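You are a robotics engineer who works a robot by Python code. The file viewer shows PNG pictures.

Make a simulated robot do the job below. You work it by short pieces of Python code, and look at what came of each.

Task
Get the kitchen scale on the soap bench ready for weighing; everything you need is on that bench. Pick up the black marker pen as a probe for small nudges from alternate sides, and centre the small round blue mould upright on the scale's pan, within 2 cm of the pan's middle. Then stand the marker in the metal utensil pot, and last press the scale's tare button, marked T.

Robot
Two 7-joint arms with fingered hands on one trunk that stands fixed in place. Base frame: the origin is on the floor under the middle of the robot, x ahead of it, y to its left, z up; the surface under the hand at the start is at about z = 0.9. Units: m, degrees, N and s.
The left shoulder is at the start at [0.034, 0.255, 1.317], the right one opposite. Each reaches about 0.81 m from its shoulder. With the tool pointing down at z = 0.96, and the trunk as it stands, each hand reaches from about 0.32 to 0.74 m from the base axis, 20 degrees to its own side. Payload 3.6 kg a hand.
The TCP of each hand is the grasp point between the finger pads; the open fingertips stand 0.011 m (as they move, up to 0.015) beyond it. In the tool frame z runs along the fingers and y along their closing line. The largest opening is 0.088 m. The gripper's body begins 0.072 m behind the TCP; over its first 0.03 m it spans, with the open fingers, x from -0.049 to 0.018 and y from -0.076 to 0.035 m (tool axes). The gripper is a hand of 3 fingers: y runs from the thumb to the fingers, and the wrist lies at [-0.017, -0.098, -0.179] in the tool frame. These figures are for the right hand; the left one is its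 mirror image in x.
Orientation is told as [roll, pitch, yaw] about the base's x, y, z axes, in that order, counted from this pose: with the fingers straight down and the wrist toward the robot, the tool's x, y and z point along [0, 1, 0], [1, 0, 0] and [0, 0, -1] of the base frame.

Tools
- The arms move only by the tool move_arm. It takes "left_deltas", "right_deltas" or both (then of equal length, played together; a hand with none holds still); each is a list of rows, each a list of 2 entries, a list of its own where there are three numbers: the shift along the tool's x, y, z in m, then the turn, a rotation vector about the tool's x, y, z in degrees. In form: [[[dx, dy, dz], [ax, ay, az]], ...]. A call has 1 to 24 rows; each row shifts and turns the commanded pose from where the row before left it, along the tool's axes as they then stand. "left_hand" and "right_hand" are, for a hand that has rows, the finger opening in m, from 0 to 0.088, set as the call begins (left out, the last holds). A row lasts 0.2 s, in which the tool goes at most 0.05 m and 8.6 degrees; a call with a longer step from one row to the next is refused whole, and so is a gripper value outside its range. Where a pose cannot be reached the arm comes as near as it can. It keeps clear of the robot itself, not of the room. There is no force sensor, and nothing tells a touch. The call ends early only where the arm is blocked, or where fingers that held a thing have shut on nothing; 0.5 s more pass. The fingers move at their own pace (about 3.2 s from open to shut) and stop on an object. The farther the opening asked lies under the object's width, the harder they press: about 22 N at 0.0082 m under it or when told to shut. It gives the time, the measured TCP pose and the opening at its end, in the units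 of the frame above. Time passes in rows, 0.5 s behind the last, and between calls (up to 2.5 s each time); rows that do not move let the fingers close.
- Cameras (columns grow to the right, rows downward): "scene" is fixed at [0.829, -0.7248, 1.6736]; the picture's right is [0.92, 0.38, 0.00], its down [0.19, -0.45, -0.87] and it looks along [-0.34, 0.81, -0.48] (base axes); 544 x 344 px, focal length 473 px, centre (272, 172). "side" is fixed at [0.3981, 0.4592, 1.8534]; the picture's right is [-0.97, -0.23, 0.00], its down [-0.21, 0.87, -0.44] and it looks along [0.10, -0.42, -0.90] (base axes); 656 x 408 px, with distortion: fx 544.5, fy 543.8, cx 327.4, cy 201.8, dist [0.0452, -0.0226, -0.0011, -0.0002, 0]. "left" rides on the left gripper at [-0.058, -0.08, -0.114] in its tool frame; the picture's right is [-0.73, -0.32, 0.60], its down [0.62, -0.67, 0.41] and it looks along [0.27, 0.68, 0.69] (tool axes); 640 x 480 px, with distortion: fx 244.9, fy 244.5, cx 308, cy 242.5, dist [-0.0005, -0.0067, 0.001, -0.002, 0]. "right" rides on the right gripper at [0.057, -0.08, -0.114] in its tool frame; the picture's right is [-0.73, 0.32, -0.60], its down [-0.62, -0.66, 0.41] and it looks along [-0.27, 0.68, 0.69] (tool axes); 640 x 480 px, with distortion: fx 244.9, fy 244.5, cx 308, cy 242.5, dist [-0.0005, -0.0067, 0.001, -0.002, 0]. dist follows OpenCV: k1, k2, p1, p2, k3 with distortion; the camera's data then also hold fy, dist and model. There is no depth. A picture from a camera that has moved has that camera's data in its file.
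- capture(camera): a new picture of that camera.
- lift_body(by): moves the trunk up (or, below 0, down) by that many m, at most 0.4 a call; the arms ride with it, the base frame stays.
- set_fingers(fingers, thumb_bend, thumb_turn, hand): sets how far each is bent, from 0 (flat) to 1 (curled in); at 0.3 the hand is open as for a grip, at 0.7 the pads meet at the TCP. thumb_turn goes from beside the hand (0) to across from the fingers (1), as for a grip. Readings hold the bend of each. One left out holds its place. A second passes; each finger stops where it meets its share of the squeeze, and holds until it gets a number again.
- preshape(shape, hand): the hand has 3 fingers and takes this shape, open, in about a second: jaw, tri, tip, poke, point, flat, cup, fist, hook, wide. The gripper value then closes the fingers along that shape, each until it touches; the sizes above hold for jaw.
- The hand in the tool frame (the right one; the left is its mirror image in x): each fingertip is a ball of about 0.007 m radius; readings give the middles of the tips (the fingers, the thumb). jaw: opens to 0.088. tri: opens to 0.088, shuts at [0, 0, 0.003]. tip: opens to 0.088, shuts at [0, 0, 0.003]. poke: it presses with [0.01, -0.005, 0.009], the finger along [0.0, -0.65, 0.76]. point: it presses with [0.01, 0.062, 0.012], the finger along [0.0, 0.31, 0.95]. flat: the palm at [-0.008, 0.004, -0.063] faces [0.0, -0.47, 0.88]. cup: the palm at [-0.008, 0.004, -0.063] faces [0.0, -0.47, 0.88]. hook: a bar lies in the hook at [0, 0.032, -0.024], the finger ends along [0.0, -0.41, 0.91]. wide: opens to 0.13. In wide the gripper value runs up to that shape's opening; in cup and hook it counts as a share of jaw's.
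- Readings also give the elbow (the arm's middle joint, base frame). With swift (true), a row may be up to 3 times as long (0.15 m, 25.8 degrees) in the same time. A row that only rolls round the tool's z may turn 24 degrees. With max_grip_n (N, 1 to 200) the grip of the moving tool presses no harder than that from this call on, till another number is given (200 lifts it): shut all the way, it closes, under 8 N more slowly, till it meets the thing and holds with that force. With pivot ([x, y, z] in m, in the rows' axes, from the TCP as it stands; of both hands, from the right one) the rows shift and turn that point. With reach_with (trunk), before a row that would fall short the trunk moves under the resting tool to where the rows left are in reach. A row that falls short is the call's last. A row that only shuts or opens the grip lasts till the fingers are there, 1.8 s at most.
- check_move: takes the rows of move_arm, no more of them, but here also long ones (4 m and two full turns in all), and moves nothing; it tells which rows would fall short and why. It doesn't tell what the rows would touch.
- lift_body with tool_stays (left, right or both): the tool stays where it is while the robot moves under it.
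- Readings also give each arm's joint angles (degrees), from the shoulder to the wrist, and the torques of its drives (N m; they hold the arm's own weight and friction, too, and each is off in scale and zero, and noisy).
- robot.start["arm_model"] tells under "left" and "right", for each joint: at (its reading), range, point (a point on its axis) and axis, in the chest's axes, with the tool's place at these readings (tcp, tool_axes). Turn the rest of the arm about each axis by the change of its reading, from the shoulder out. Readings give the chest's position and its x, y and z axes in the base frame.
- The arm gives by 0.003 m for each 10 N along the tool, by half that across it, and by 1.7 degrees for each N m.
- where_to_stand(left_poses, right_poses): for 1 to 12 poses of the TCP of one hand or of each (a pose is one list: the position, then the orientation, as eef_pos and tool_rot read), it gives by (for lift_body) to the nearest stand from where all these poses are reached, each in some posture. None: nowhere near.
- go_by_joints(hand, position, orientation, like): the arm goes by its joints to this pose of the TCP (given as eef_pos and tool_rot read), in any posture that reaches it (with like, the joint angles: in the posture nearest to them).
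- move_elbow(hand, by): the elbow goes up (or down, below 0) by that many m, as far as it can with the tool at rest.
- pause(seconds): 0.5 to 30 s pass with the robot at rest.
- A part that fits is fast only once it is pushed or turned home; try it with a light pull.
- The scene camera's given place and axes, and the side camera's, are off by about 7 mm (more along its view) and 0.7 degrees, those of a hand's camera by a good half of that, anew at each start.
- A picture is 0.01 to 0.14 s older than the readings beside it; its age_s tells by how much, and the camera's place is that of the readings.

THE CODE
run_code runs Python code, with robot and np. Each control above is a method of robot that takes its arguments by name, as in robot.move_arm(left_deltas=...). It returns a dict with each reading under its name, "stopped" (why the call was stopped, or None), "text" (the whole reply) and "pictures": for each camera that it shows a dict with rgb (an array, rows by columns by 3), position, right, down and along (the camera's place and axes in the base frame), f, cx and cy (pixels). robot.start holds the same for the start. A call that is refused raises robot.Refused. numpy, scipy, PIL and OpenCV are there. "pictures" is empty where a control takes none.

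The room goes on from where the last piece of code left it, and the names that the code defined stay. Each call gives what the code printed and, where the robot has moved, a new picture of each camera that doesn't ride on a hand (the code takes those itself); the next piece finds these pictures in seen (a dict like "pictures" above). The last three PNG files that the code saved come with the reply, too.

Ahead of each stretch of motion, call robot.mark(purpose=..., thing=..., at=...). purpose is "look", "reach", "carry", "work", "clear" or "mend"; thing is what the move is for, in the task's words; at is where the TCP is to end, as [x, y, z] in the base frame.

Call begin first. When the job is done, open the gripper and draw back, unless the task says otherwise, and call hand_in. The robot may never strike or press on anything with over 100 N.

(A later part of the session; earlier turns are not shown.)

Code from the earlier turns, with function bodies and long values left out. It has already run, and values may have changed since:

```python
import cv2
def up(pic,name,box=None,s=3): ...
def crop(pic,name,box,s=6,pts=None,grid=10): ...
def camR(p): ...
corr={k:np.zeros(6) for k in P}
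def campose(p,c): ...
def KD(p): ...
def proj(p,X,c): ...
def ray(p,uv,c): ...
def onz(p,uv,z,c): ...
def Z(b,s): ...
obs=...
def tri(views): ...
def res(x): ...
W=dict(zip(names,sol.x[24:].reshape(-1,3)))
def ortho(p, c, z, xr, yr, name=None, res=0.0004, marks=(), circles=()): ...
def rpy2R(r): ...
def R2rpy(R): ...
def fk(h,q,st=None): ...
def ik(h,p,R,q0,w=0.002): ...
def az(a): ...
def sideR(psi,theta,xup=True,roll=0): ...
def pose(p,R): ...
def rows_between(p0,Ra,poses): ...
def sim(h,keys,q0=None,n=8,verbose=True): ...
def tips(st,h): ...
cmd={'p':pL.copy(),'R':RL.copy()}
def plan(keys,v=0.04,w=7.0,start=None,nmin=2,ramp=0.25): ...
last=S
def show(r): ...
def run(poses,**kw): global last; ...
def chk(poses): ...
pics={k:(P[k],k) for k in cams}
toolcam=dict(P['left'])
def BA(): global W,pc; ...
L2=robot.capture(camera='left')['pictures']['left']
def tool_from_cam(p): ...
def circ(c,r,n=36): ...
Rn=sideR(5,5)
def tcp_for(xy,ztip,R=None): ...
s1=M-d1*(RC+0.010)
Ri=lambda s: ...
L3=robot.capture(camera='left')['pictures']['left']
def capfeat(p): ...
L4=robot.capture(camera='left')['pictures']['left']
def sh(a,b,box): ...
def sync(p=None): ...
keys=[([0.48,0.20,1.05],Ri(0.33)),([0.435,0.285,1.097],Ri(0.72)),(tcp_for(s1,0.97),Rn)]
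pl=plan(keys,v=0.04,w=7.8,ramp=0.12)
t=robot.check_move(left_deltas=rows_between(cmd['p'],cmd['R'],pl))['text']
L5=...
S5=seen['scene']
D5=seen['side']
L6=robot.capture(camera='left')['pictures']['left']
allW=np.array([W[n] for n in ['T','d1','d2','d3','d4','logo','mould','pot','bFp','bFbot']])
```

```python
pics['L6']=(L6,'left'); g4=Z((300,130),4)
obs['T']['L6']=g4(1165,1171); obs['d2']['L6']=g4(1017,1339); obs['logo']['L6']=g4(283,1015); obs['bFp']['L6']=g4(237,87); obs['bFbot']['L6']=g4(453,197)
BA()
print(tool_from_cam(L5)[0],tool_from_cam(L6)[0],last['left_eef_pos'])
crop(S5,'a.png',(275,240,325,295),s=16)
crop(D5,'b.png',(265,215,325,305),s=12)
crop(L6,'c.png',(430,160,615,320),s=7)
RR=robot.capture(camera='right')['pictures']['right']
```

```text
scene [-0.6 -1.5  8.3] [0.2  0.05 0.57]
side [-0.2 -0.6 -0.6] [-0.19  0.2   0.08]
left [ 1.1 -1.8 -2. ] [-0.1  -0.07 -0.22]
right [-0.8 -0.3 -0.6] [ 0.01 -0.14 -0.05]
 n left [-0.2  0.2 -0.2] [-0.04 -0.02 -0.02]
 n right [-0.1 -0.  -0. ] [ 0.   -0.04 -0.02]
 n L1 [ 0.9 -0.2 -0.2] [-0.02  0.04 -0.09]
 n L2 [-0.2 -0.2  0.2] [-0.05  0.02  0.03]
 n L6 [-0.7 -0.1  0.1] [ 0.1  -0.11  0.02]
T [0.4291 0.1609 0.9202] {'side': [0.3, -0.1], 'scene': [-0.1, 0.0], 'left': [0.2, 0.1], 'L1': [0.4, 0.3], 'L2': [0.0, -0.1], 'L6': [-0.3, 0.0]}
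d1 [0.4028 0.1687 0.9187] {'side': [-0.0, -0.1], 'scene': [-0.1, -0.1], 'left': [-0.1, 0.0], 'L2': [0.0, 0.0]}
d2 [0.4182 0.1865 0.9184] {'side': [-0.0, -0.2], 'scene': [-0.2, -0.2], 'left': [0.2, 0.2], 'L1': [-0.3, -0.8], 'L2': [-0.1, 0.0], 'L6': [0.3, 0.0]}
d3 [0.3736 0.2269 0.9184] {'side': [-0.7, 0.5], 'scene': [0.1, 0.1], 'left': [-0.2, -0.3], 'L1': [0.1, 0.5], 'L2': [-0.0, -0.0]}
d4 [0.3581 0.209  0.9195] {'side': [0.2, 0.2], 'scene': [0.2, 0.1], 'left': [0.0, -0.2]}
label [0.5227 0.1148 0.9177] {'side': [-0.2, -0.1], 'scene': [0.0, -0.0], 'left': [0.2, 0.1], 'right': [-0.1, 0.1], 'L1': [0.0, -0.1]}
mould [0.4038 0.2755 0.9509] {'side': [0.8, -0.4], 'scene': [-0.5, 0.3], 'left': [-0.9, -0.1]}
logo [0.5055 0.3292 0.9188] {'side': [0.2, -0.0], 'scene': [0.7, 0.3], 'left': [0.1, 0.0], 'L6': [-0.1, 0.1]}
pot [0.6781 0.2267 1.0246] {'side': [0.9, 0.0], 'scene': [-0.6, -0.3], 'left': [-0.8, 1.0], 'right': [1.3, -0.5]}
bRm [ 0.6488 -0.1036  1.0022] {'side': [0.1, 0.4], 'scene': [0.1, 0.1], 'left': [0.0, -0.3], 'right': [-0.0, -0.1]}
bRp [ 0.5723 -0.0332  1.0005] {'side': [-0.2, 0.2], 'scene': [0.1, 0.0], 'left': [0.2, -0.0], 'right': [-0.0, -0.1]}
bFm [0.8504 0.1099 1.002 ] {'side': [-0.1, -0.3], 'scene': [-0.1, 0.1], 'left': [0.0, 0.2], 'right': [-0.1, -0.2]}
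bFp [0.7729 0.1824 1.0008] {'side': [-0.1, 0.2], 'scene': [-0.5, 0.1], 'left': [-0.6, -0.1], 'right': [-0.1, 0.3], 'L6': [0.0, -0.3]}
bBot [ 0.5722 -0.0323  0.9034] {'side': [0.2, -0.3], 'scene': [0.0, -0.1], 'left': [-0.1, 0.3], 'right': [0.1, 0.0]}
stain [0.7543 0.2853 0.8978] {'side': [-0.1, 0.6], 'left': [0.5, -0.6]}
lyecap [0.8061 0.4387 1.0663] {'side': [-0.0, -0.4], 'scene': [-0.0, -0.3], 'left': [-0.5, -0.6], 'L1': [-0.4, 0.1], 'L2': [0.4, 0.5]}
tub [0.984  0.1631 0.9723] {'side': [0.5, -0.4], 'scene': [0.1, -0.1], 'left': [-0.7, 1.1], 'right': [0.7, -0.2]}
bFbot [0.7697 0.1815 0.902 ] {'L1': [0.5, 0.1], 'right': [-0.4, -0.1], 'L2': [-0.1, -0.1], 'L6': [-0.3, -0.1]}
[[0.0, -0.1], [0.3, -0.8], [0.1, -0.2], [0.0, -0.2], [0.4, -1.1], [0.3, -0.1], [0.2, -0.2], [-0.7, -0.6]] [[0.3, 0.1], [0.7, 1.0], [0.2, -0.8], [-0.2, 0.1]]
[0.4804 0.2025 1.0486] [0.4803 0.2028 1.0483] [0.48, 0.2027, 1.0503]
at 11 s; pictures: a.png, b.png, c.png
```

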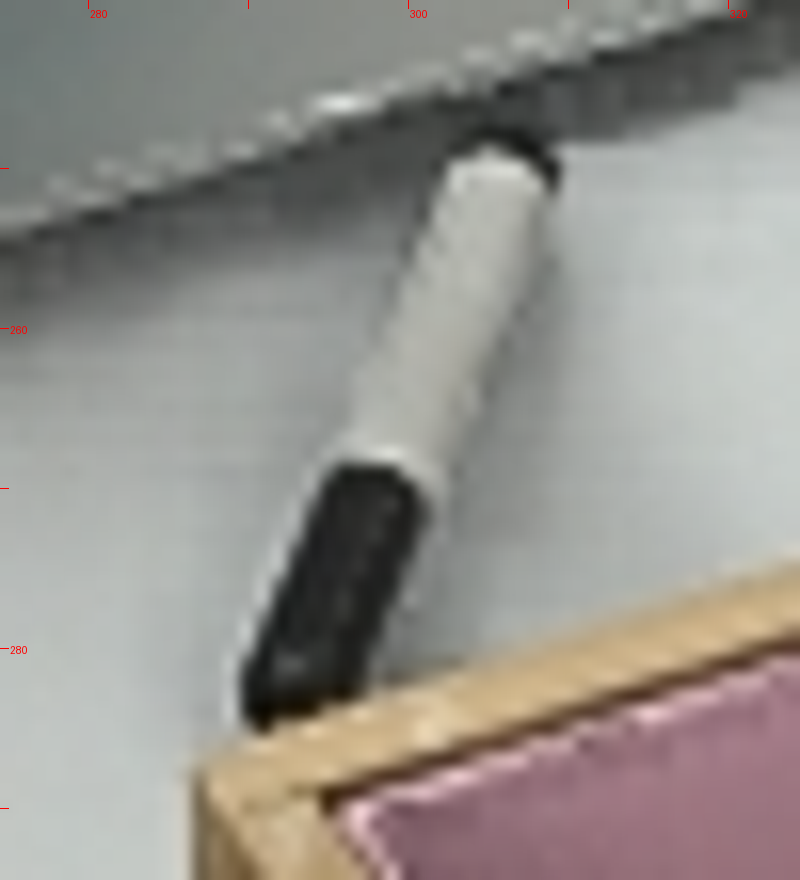

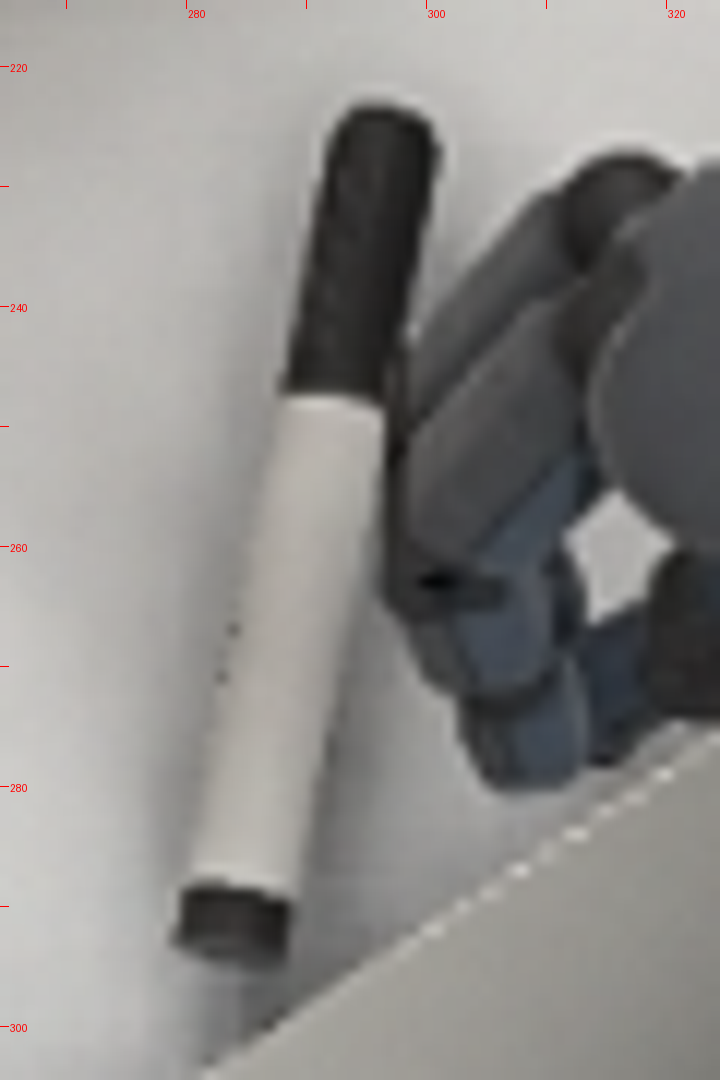

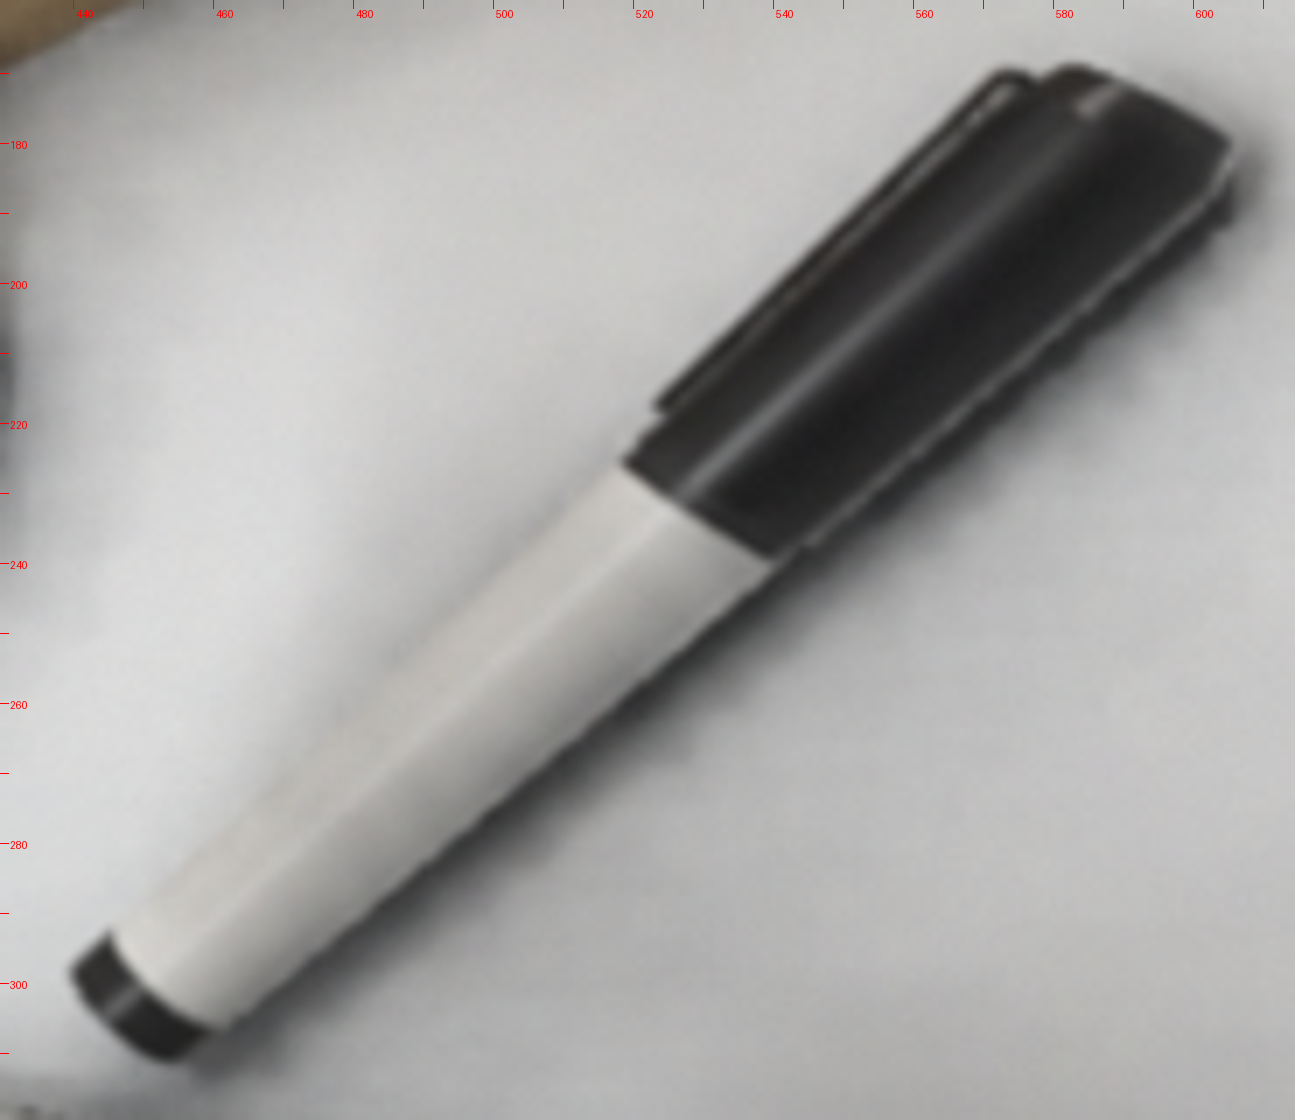

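```python
h7=Z((430,160),7); i12=Z((265,215),12); j16=Z((275,240),16)
Cb=tri([(L6,h7(698,512),pc['L6']),(D5,i12(334,400),corr['side']),(S5,j16(375,495),corr['scene'])])
Pb=tri([(L6,h7(163,980),pc['L6']),(D5,i12(239,895),corr['side']),(S5,j16(500,182),corr['scene'])])
u=(Pb-Cb); u[2]=0; print(Cb,Pb,np.linalg.norm(u)); u/=np.linalg.norm(u); yaw=np.degrees(np.arctan2(u[1],u[0]))-90
Pend=Pb+0.007*u; G=Pend-0.025*u; G[2]=0.9105; print(yaw,Pend,G)
Rp=rpy2R([0,-2,yaw])
pl=plan([(G+[-0.003,0,0.05],Rp),(G+[0,0,0.02],Rp)],v=0.03,w=7.5)+[(G+[0,0,dz],Rp) for dz in (0.011,0.004,0.0)]
t=robot.check_move(left_deltas=rows_between(cmd['p'],cmd['R'],pl))['text']; print(len(pl),t)
assert t.startswith('every row') and abs(G[0]-0.537)<0.003 and abs(G[1]-0.185)<0.004
robot.mark(purpose='mend',thing='black marker pen',at=G.tolist())
r=run(pl,left_hand=0.03)
L7=robot.capture(camera='left')['pictures']['left']; print(tool_from_cam(L7)[0])
up(L7,'l.png',s=2)
ax=np.array([[x,0,0.002] for x in np.arange(-0.12,0.021,0.01)])
crop(L7,'b.png',(260,150,510,360),s=5,pts=proj(toolcam,np.r_[ax,last['left_fingertips']],corr['left']))
```

```text
[0.5421 0.125  0.9108] [0.5356 0.2036 0.9107] 0.07883564520673036
4.736534603121129 [0.535  0.2105 0.9107] [0.5371 0.1856 0.9105]
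11 every row is in reach
left fingertips at the last pose, as now bent (base frame): [[0.543, 0.176, 0.909], [0.541, 0.195, 0.909], [0.534, 0.185, 0.909]]
t 13.2 stopped None pos [0.5383, 0.1875, 0.9125] cmd [0.5371 0.1856 0.9105] rot [0.2, -2.2, 4.7] cmd [ 0.  -2.   4.7] w 0.0286
 tips [[-0.01, 0.0228, 0.0044], [0.0102, 0.0219, 0.0043], [0.0002, -0.0238, 0.0016]] q [61.0, 36.2, -88.2, 91.9, 23.5, -61.7, 79.3] tq [7.75, 1.19, 6.18, 1.34, -0.27, 0.18, 0.02] elbow [0.2639, 0.4165, 1.1769] chest [0.0177, -0.0001, 1.3158]
[0.5377 0.1866 0.913 ]
at 13 s; pictures: scene, side, l.png, b.png
```

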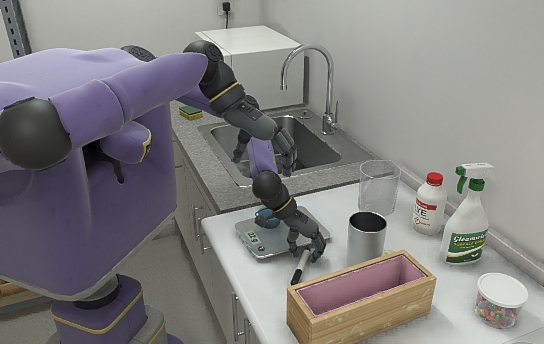

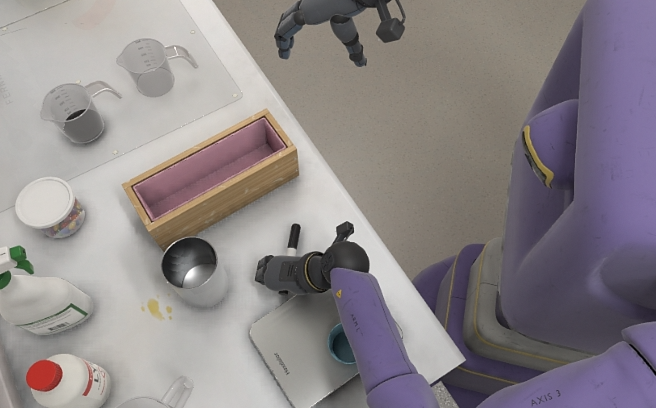

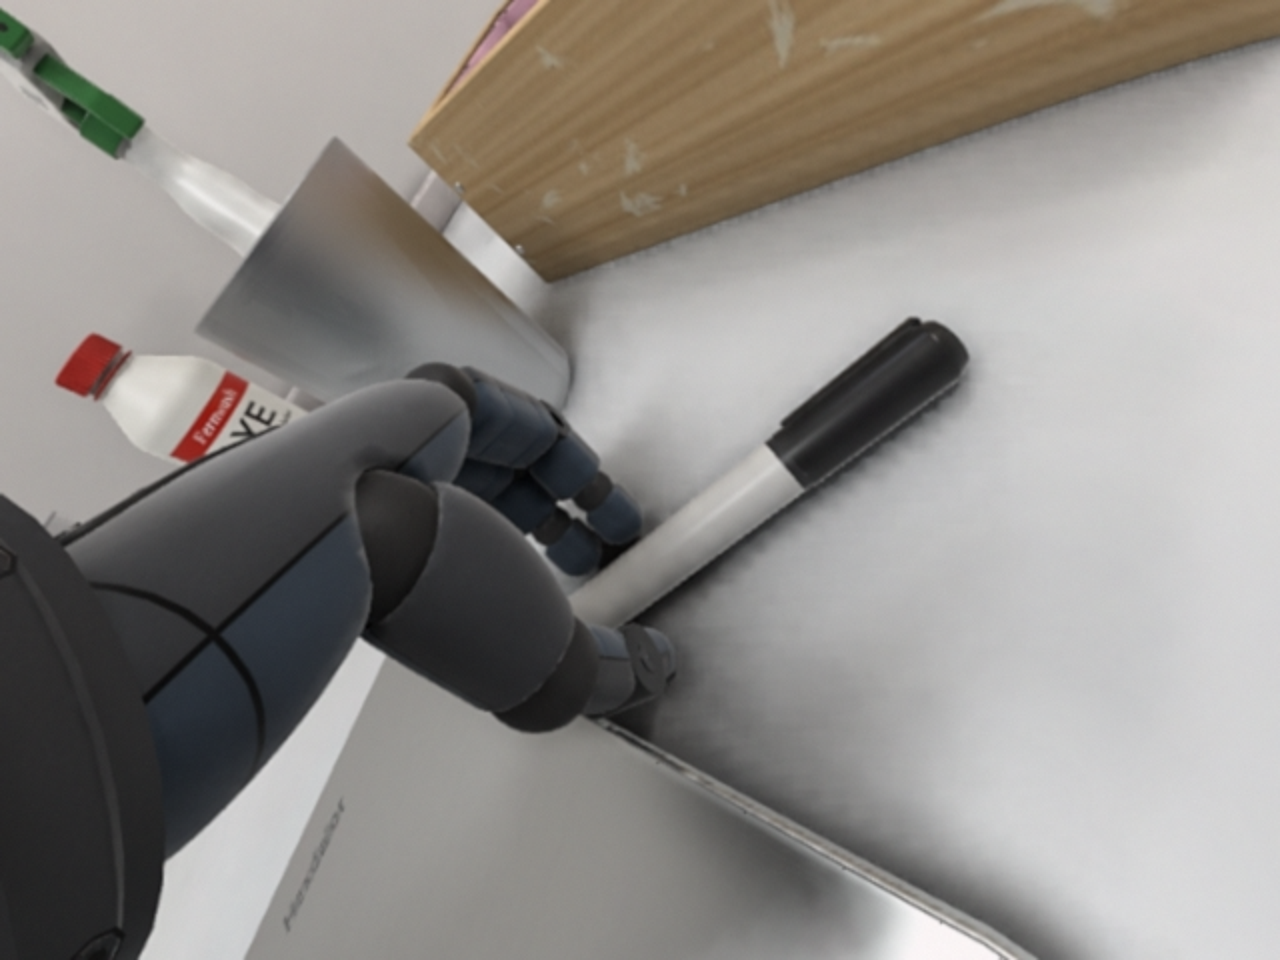

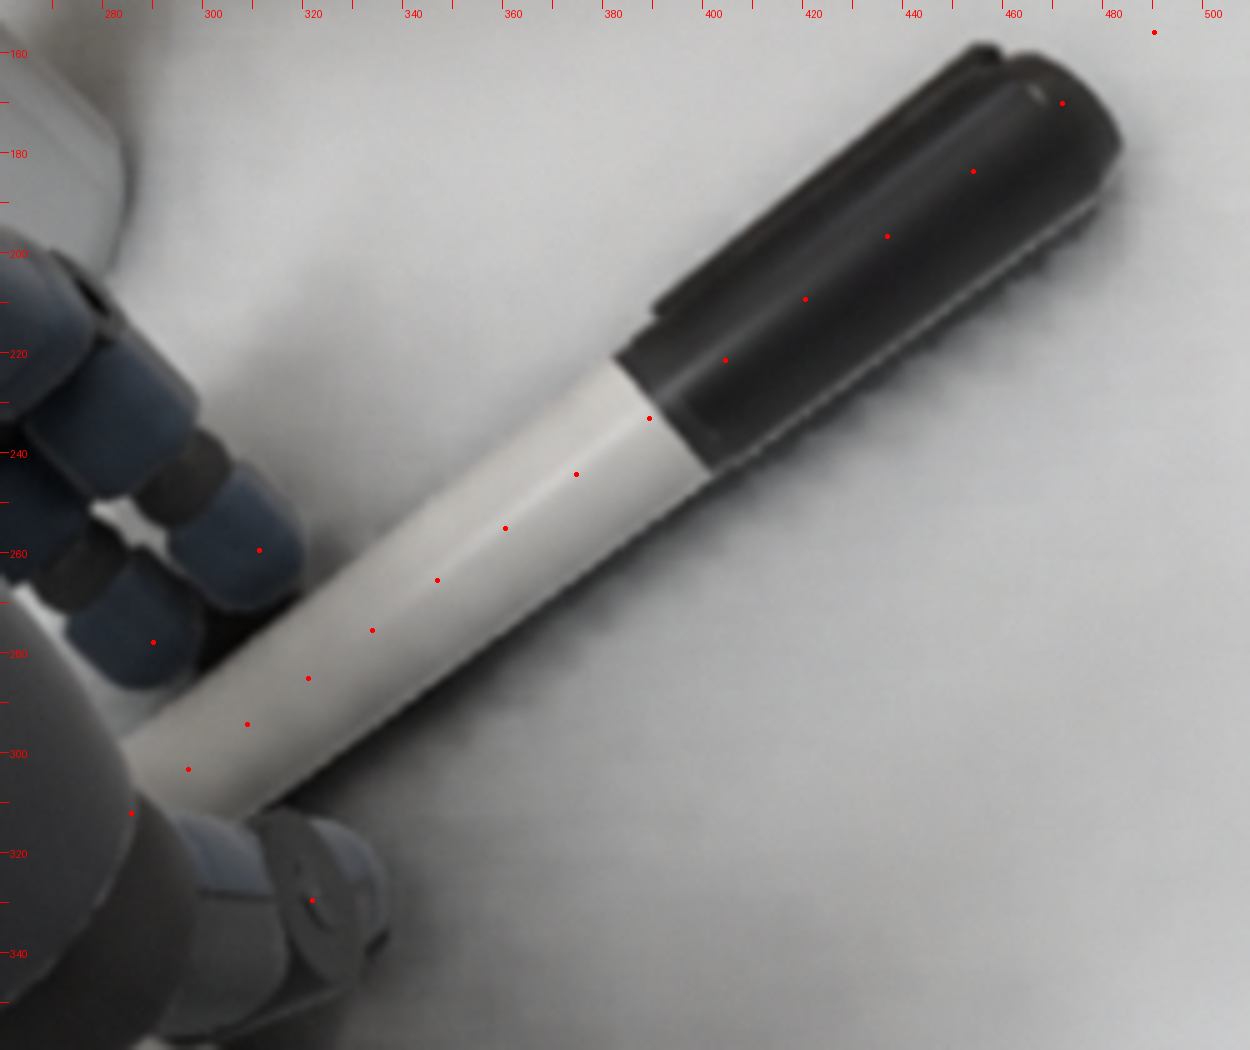

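```python
st7=last
r=run([(G+[-0.0003,-0.001,-0.002],Rp)])
L8=robot.capture(camera='left')['pictures']['left']; print(tool_from_cam(L8)[0],R2rpy(tool_from_cam(L8)[1]))
def shift(a,b,box,m=8):
    A=a['rgb'].mean(2).astype(np.float32);B=b['rgb'].mean(2).astype(np.float32)
    t=cv2.resize(A[box[1]:box[3],box[0]:box[2]],None,fx=8,fy=8,interpolation=cv2.INTER_CUBIC)
    s=cv2.resize(B[box[1]-m:box[3]+m,box[0]-m:box[2]+m],None,fx=8,fy=8,interpolation=cv2.INTER_CUBIC)
    R=cv2.matchTemplate(s,t,cv2.TM_CCOEFF_NORMED); _,v,_,l=cv2.minMaxLoc(R); return np.array(l)/8-m,round(v,3)
print(shift(L7,L8,(375,212,410,250)),shift(L7,L8,(445,152,490,195)),'finger',shift(L7,L8,(290,235,325,262)))
print('per mm',proj(toolcam,[[-0.062,0,0.001]],corr['left'])-proj(toolcam,[[-0.062,0,0.002]],corr['left']))
for s_ in (st7,last): print(fk('left',s_['left_joint angles'],s_)[0])
crop(L8,'b.png',(260,150,510,360),s=5,pts=proj(toolcam,np.r_[ax,last['left_fingertips']],corr['left']))
```

```text
t 13.6 stopped None pos [0.538, 0.1856, 0.9125] cmd [0.5368 0.1846 0.9085] rot [0.1, -2.1, 4.8] cmd [ 0.  -2.   4.7] w 0.0289
 tips [[-0.01, 0.0228, 0.0044], [0.0102, 0.0219, 0.0043], [0.001, -0.0234, 0.0024]] q [61.0, 36.0, -88.2, 91.8, 23.6, -61.7, 79.3] tq [7.0, 0.77, 4.95, 1.12, -0.02, 0.23, 0.04] elbow [0.2639, 0.4165, 1.1769] chest [0.0173, -0.0001, 1.3158]
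[0.5376 0.1854 0.9123] [ 0.0961 -2.156   4.8   ]
(array([-1.875,  0.625]), 0.999) (array([-2.25 ,  0.875]), 0.999) finger (array([0., 0.]), 0.999)
per mm [[-0.6589 -0.8154]]
[0.5351 0.1851 0.9143]
[0.5347 0.1834 0.9143]
at 14 s; pictures: scene, side, b.png
```

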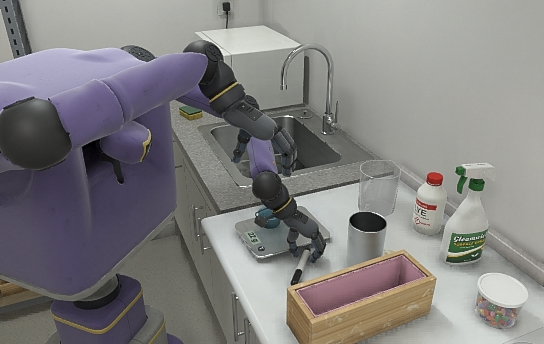

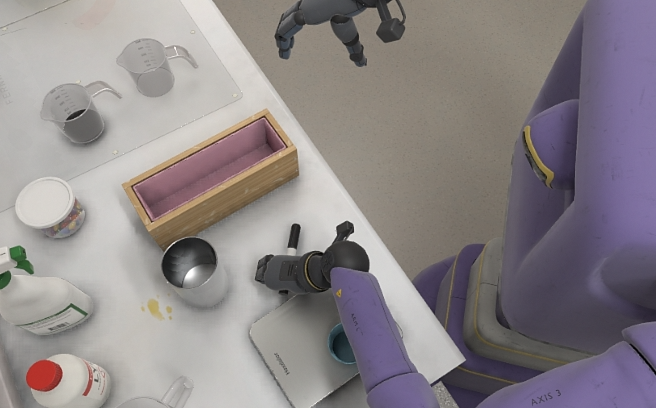

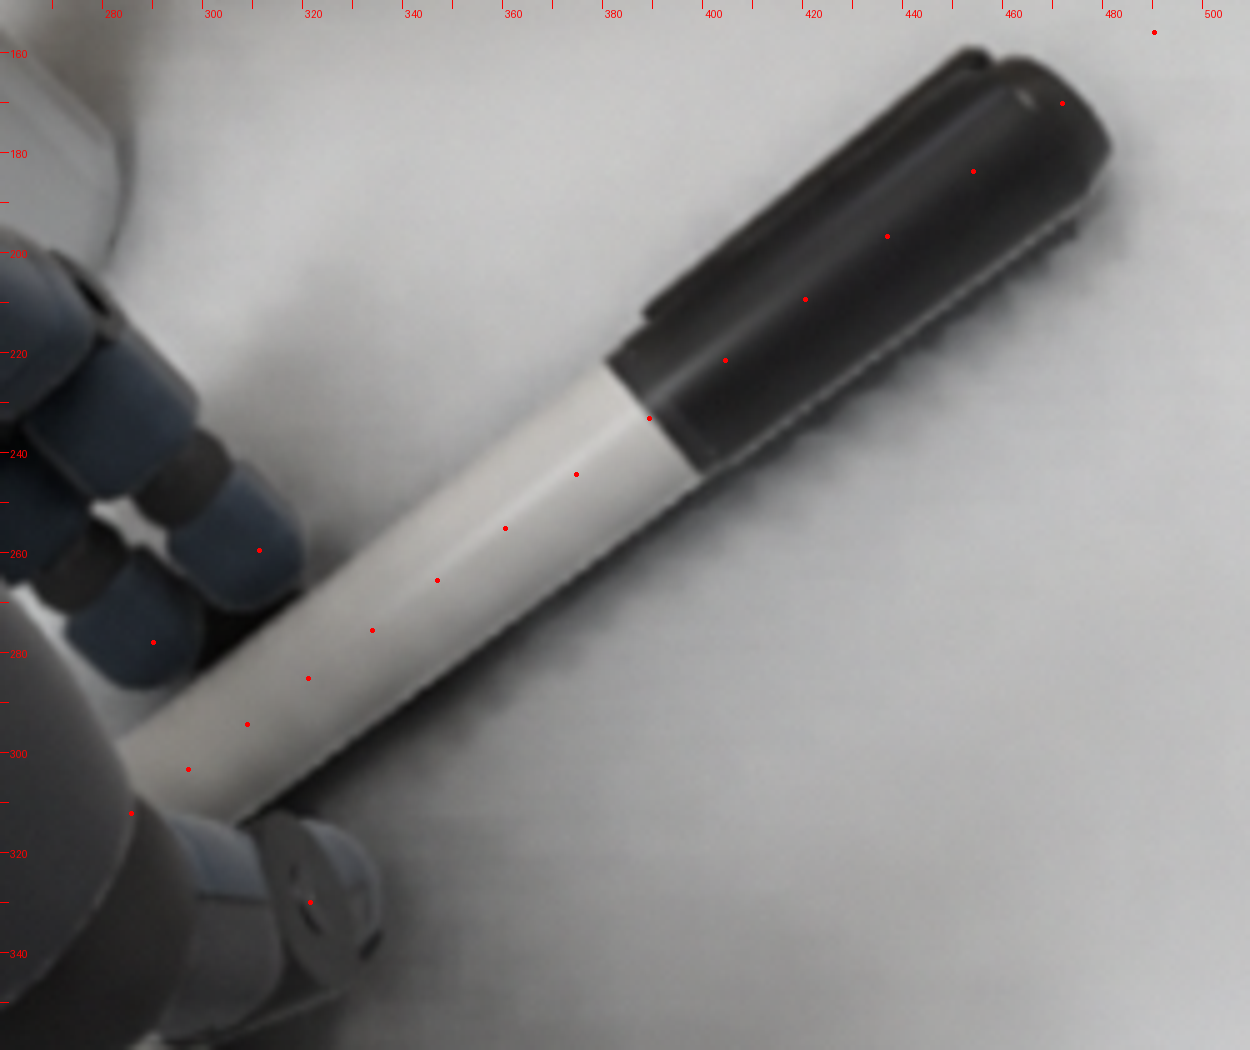

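```python
r=run([(cmd['p'].copy(),Rp)]*2,left_hand=0.0,max_grip_n=8)
L9=robot.capture(camera='left')['pictures']['left']; print(tool_from_cam(L9)[0],R2rpy(tool_from_cam(L9)[1]),r['left_bend'])
print(shift(L8,L9,(375,212,410,250)),shift(L8,L9,(445,152,490,195)))
crop(L9,'b.png',(260,150,510,360),s=5,pts=proj(toolcam,np.r_[ax,last['left_fingertips']],corr['left']))
crop(seen['scene'],'a.png',(275,220,335,295),s=12,pts=proj(seen['scene'],tips(last,'left'),corr['scene']))
```

```text
t 15.2 stopped None pos [0.5375, 0.1849, 0.9131] cmd [0.5368 0.1846 0.9085] rot [0.0, -2.0, 4.7] cmd [ 0.  -2.   4.7] w 0.0095
 tips [[-0.0104, 0.011, 0.0034], [0.0102, 0.0112, 0.0027], [0.0005, -0.0159, 0.0031]] q [61.0, 36.0, -88.2, 91.9, 23.8, -61.8, 79.2] tq [6.82, 1.89, 4.9, 0.2, -0.49, 0.05, 0.05] elbow [0.2655, 0.4144, 1.1795] chest [0.0172, 0.0005, 1.3166]
[0.5374 0.184  0.9115] [ 0.0355 -1.972   4.6935] [0.67, 0.65, 1.0]
(array([1.75, 4.25]), 0.994) (array([3.75 , 4.625]), 0.986)
at 15 s; pictures: scene, side, b.png, a.png
```

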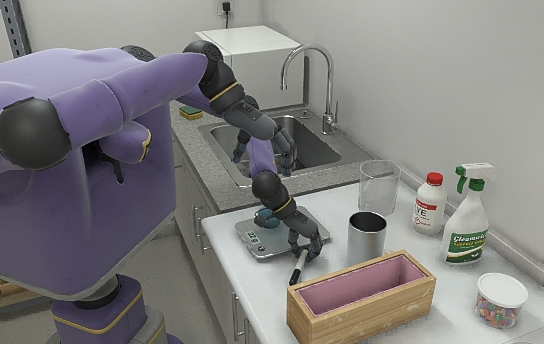

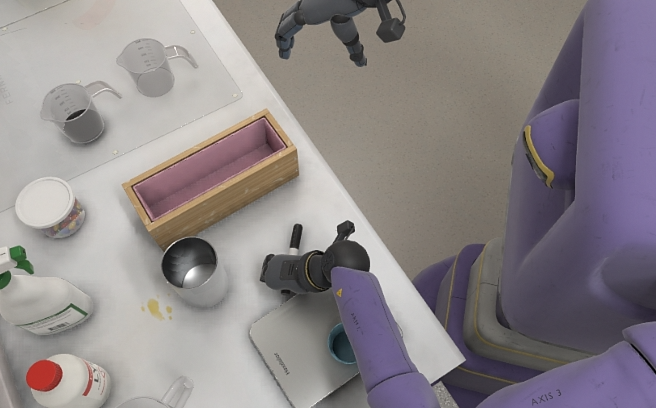

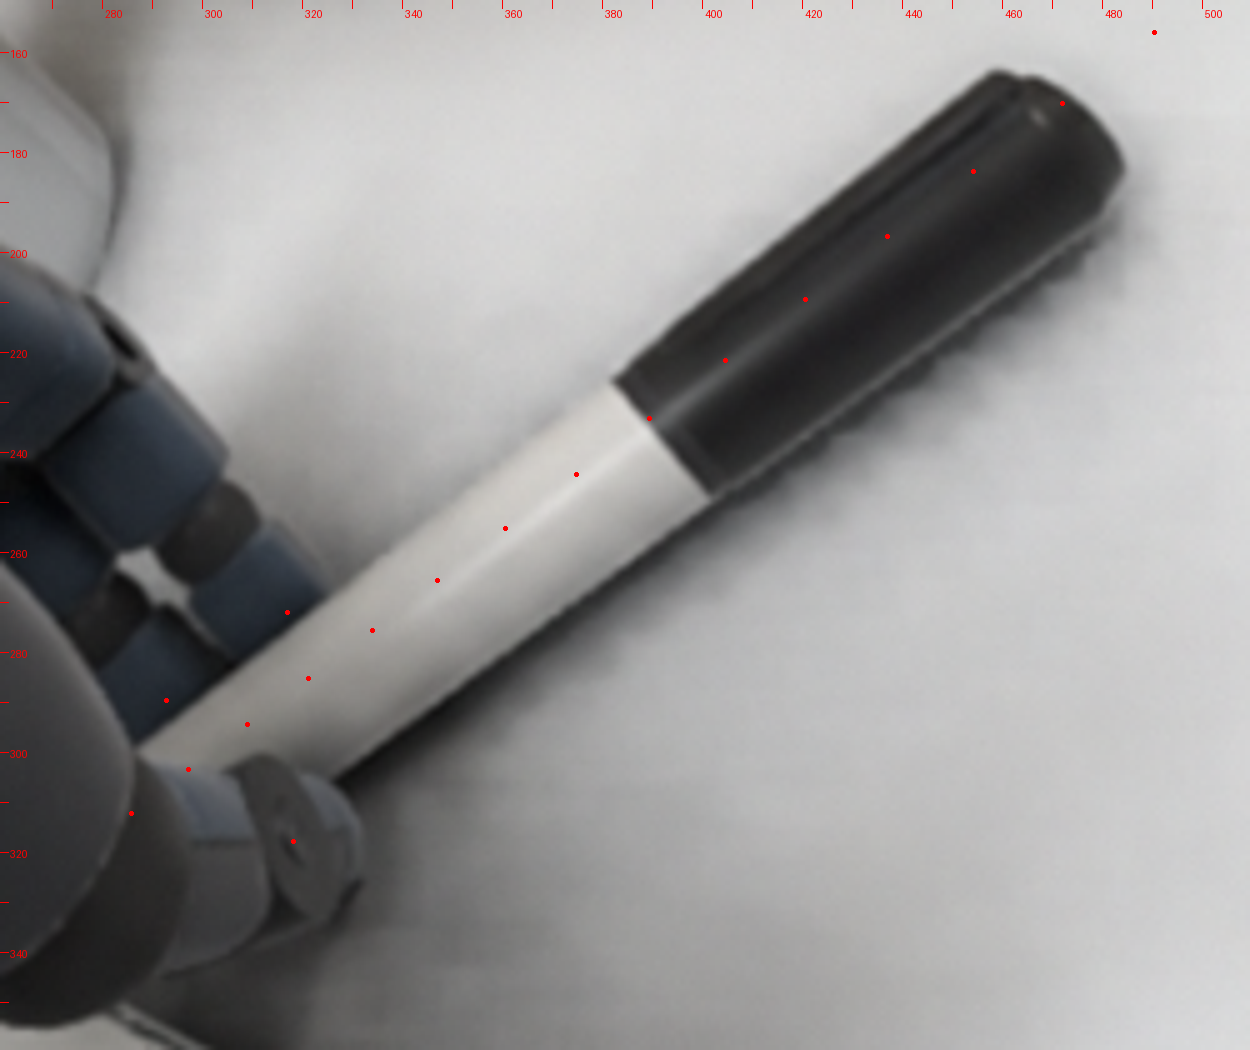

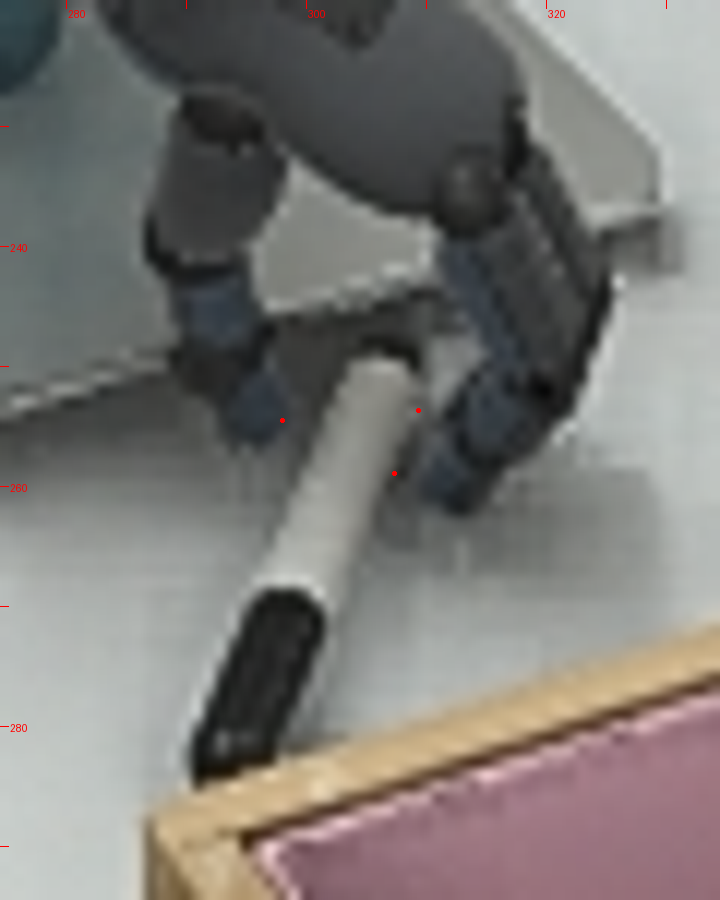

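```python
robot.mark(purpose='carry',thing='black marker pen',at=tcp_for(s1,0.97).tolist())
r=run(plan([(cmd['p']+[0,0,0.016],Rp)],v=0.008))
La=robot.capture(camera='left')['pictures']['left']
print(shift(L9,La,(375,215,410,255)),shift(L9,La,(445,155,490,198)),'thumb',shift(L9,La,(300,302,328,335)),'finger',shift(L9,La,(280,230,315,268)))
r=run(plan([(cmd['p']+[0,0,0.02],Rp)],v=0.008))
Lb=robot.capture(camera='left')['pictures']['left']
print(shift(La,Lb,(375,215,410,255)),shift(La,Lb,(445,155,490,198)),'thumb',shift(La,Lb,(300,302,328,335)),'finger',shift(La,Lb,(280,230,315,268)))
crop(La,'a.png',(260,150,510,360),s=4,pts=proj(toolcam,np.r_[ax,last['left_fingertips']],corr['left']))
crop(Lb,'b.png',(260,150,510,360),s=4,pts=proj(toolcam,np.r_[ax,last['left_fingertips']],corr['left']))
Sc=robot.capture(camera='scene')['pictures']['scene']
crop(Sc,'c.png',(275,205,335,285),s=12,pts=proj(Sc,tips(last,'left'),corr['scene']))
```

```text
t 16.3 stopped None pos [0.5357, 0.1851, 0.9256] cmd [0.5368 0.1846 0.9245] rot [0.1, -2.1, 4.8] cmd [ 0.  -2.   4.7] w 0.0096
 tips [[-0.0104, 0.011, 0.0034], [0.0097, 0.011, 0.0039], [0.0005, -0.0159, 0.0031]] q [61.9, 36.7, -87.5, 93.9, 24.5, -63.5, 78.8] tq [8.74, 2.28, 7.3, 2.27, -0.56, 0.11, 0.05] elbow [0.2664, 0.415, 1.1857] chest [0.0184, 0.0008, 1.3177]
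(array([0.25, 0.  ]), 0.998) (array([-0.375,  0.875]), 0.997) thumb (array([-0.125, -0.5  ]), 0.975) finger (array([ 0.  , -0.25]), 0.989)
t 17.5 stopped None pos [0.5374, 0.1848, 0.9451] cmd [0.5368 0.1846 0.9445] rot [0.1, -2.1, 4.8] cmd [ 0.  -2.   4.7] w 0.009
 tips [[-0.0104, 0.011, 0.0034], [0.0102, 0.0109, 0.003], [0.0005, -0.0159, 0.0031]] q [64.3, 37.8, -87.9, 96.6, 26.7, -65.4, 78.7] tq [8.83, 2.1, 7.52, 2.21, -0.51, 0.07, 0.04] elbow [0.2677, 0.4259, 1.1967] chest [0.0183, 0.0009, 1.318]
(array([0.125, 0.625]), 0.973) (array([0.625, 0.875]), 0.995) thumb (array([-0.5 , -0.75]), 0.931) finger (array([0.125, 0.125]), 0.985)
at 17 s; pictures: scene, side, a.png, b.png, c.png
```

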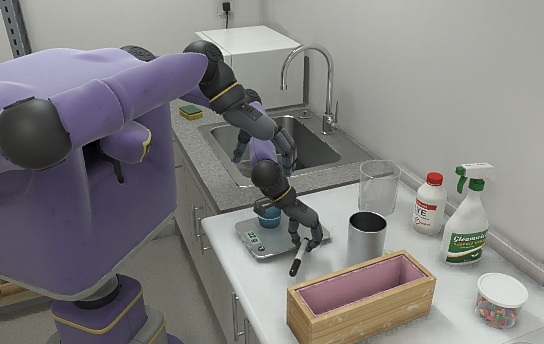

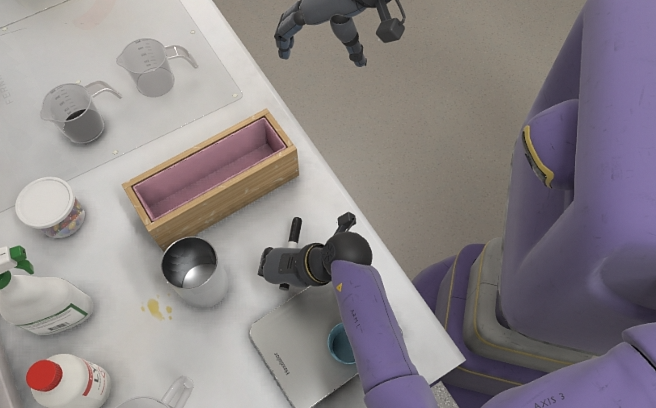

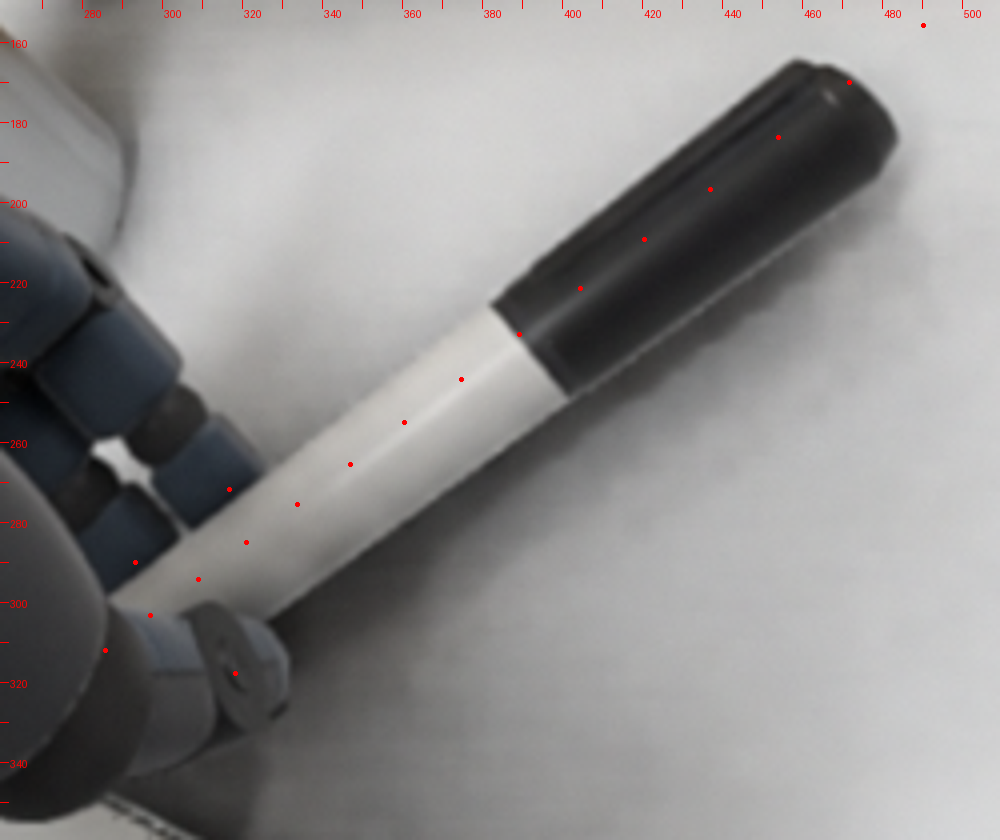

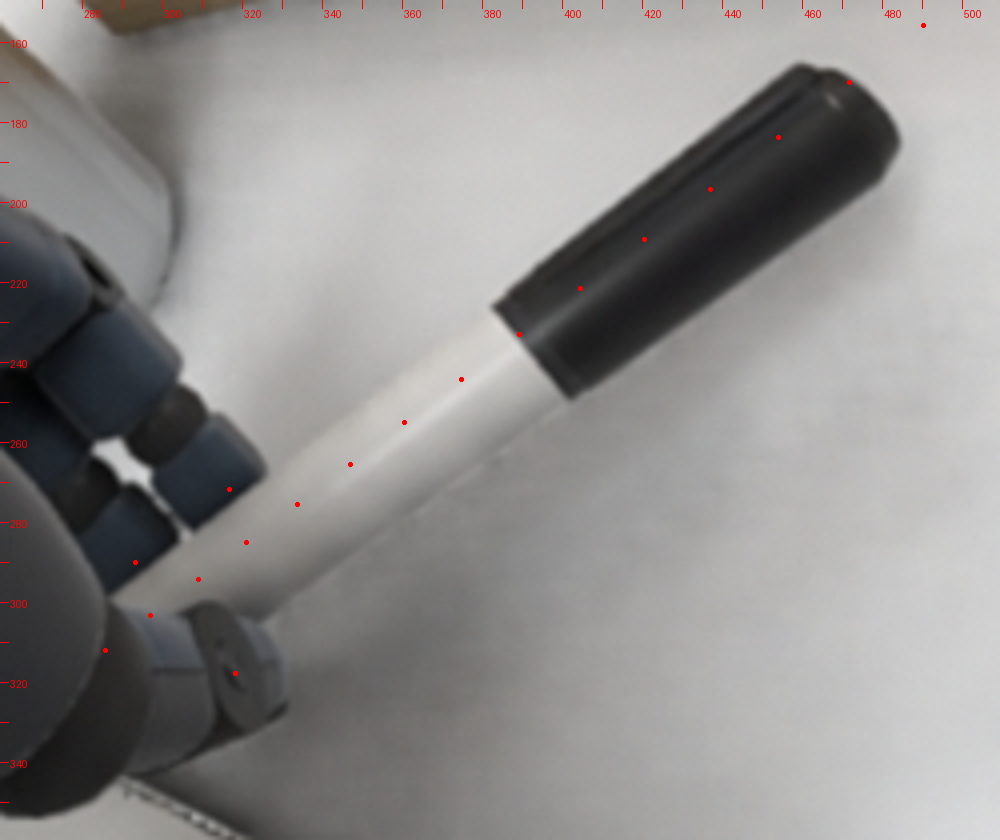

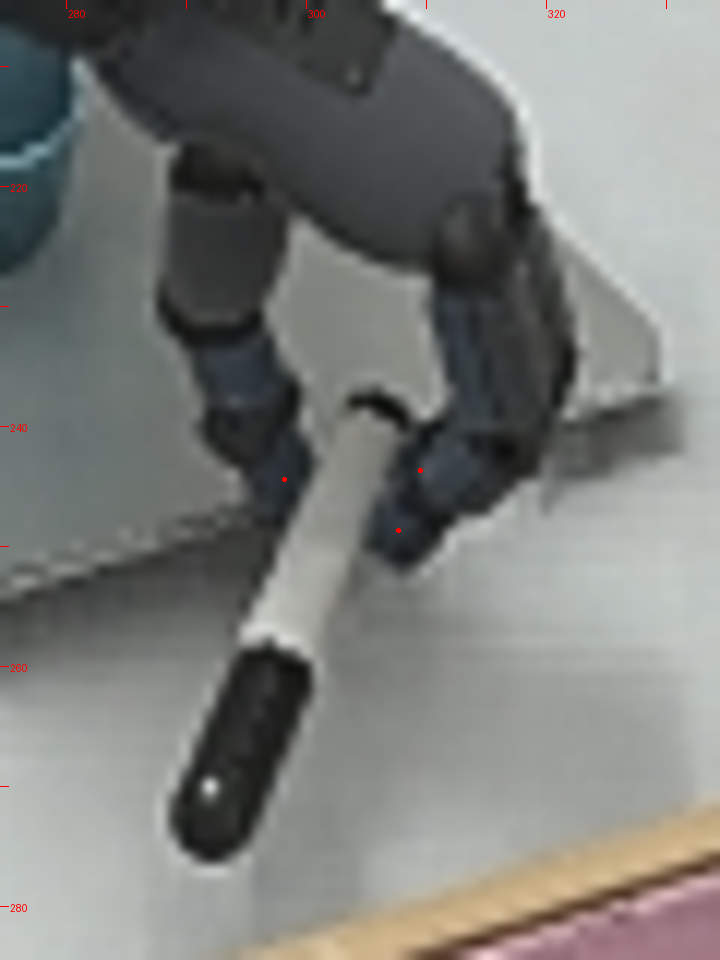

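```python
from scipy.ndimage import map_coordinates
def edgepos(p,c,n=(0.6,0.8),half=5,L=3):
    g=p['rgb'].mean(2).astype(float); n=np.array(n); t=np.array([n[1],-n[0]]); s=np.linspace(-half,half,101); out=[]
    for a in np.linspace(-L,L,7):
        xy=np.array(c)+a*t+s[:,None]*n; v=map_coordinates(g,[xy[:,1],xy[:,0]],order=3); d=np.abs(np.gradient(v)); i=d.argmax(); w=np.clip(d-0.4*d[i],0,None); w[np.abs(s-s[i])>1.8]=0
        out.append((w*s).sum()/w.sum())
    return round(float(np.mean(out)),2)
def grip(p): return dict(mid=edgepos(p,(295,291)),idx=edgepos(p,(316,274.5)),capU=edgepos(p,(387,221.5),half=7),capL=edgepos(p,(408,244),half=7),endU=edgepos(p,(450,171),half=9),endL=edgepos(p,(470,200),half=9),axial=edgepos(p,(392,237),n=(0.78,-0.62),half=8))
for n_,p in (('L2',L2),('L3',L3),('L4',L4),('L9',L9),('La',La),('Lb',Lb)): print(n_,grip(p))
```

```text
L2 {'mid': 3.73, 'idx': 3.65, 'capU': 1.26, 'capL': 0.71, 'endU': 0.82, 'endL': -4.79, 'axial': 7.31}
L3 {'mid': 4.05, 'idx': 4.14, 'capU': 0.52, 'capL': 0.65, 'endU': 2.48, 'endL': 2.99, 'axial': 7.31}
L4 {'mid': 4.04, 'idx': 4.15, 'capU': 2.95, 'capL': 0.99, 'endU': 2.47, 'endL': 3.01, 'axial': 7.3}
L9 {'mid': 1.59, 'idx': 1.63, 'capU': -0.49, 'capL': 2.22, 'endU': -0.95, 'endL': 1.8, 'axial': -0.57}
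La {'mid': 1.22, 'idx': 1.33, 'capU': -0.35, 'capL': 0.43, 'endU': -0.43, 'endL': -0.13, 'axial': -0.37}
Lb {'mid': 1.32, 'idx': 1.57, 'capU': 0.35, 'capL': 1.8, 'endU': 0.79, 'endL': 1.47, 'axial': -0.62}
at 17 s; pictures: none, as the robot has not moved
```

```python
Lc=robot.capture(camera='left')['pictures']['left']; print(grip(Lc))
r=robot.pause(seconds=2); last=r; show(r)
Ld=robot.capture(camera='left')['pictures']['left']; print(grip(Ld))
print(shift(Lc,Ld,(375,215,410,255)),shift(Lc,Ld,(445,155,490,198)),'thumb',shift(Lc,Ld,(300,302,328,335)),'finger',shift(Lc,Ld,(280,230,315,268)))
```

```text
{'mid': 1.34, 'idx': 1.57, 'capU': 0.37, 'capL': 1.81, 'endU': 0.78, 'endL': 1.43, 'axial': -0.62}
t 19.5 stopped None pos [0.5374, 0.1847, 0.945] cmd [0.5368 0.1846 0.9445] rot [0.1, -2.1, 4.8] cmd [ 0.  -2.   4.7] w 0.009
 tips [[-0.0104, 0.011, 0.0034], [0.0102, 0.0109, 0.003], [0.0005, -0.0159, 0.0031]] q [64.3, 37.8, -87.9, 96.5, 26.7, -65.4, 78.7] tq [8.61, 1.8, 7.39, 1.81, -0.6, 0.14, 0.07] elbow [0.2677, 0.4259, 1.1967] chest [0.0183, 0.0008, 1.318]
{'mid': 1.33, 'idx': 1.59, 'capU': 0.35, 'capL': 1.81, 'endU': 0.81, 'endL': 1.45, 'axial': -0.62}
(array([0., 0.]), 1.0) (array([0., 0.]), 1.0) thumb (array([0., 0.]), 0.997) finger (array([0., 0.]), 1.0)
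at 19 s; pictures: scene, side
```

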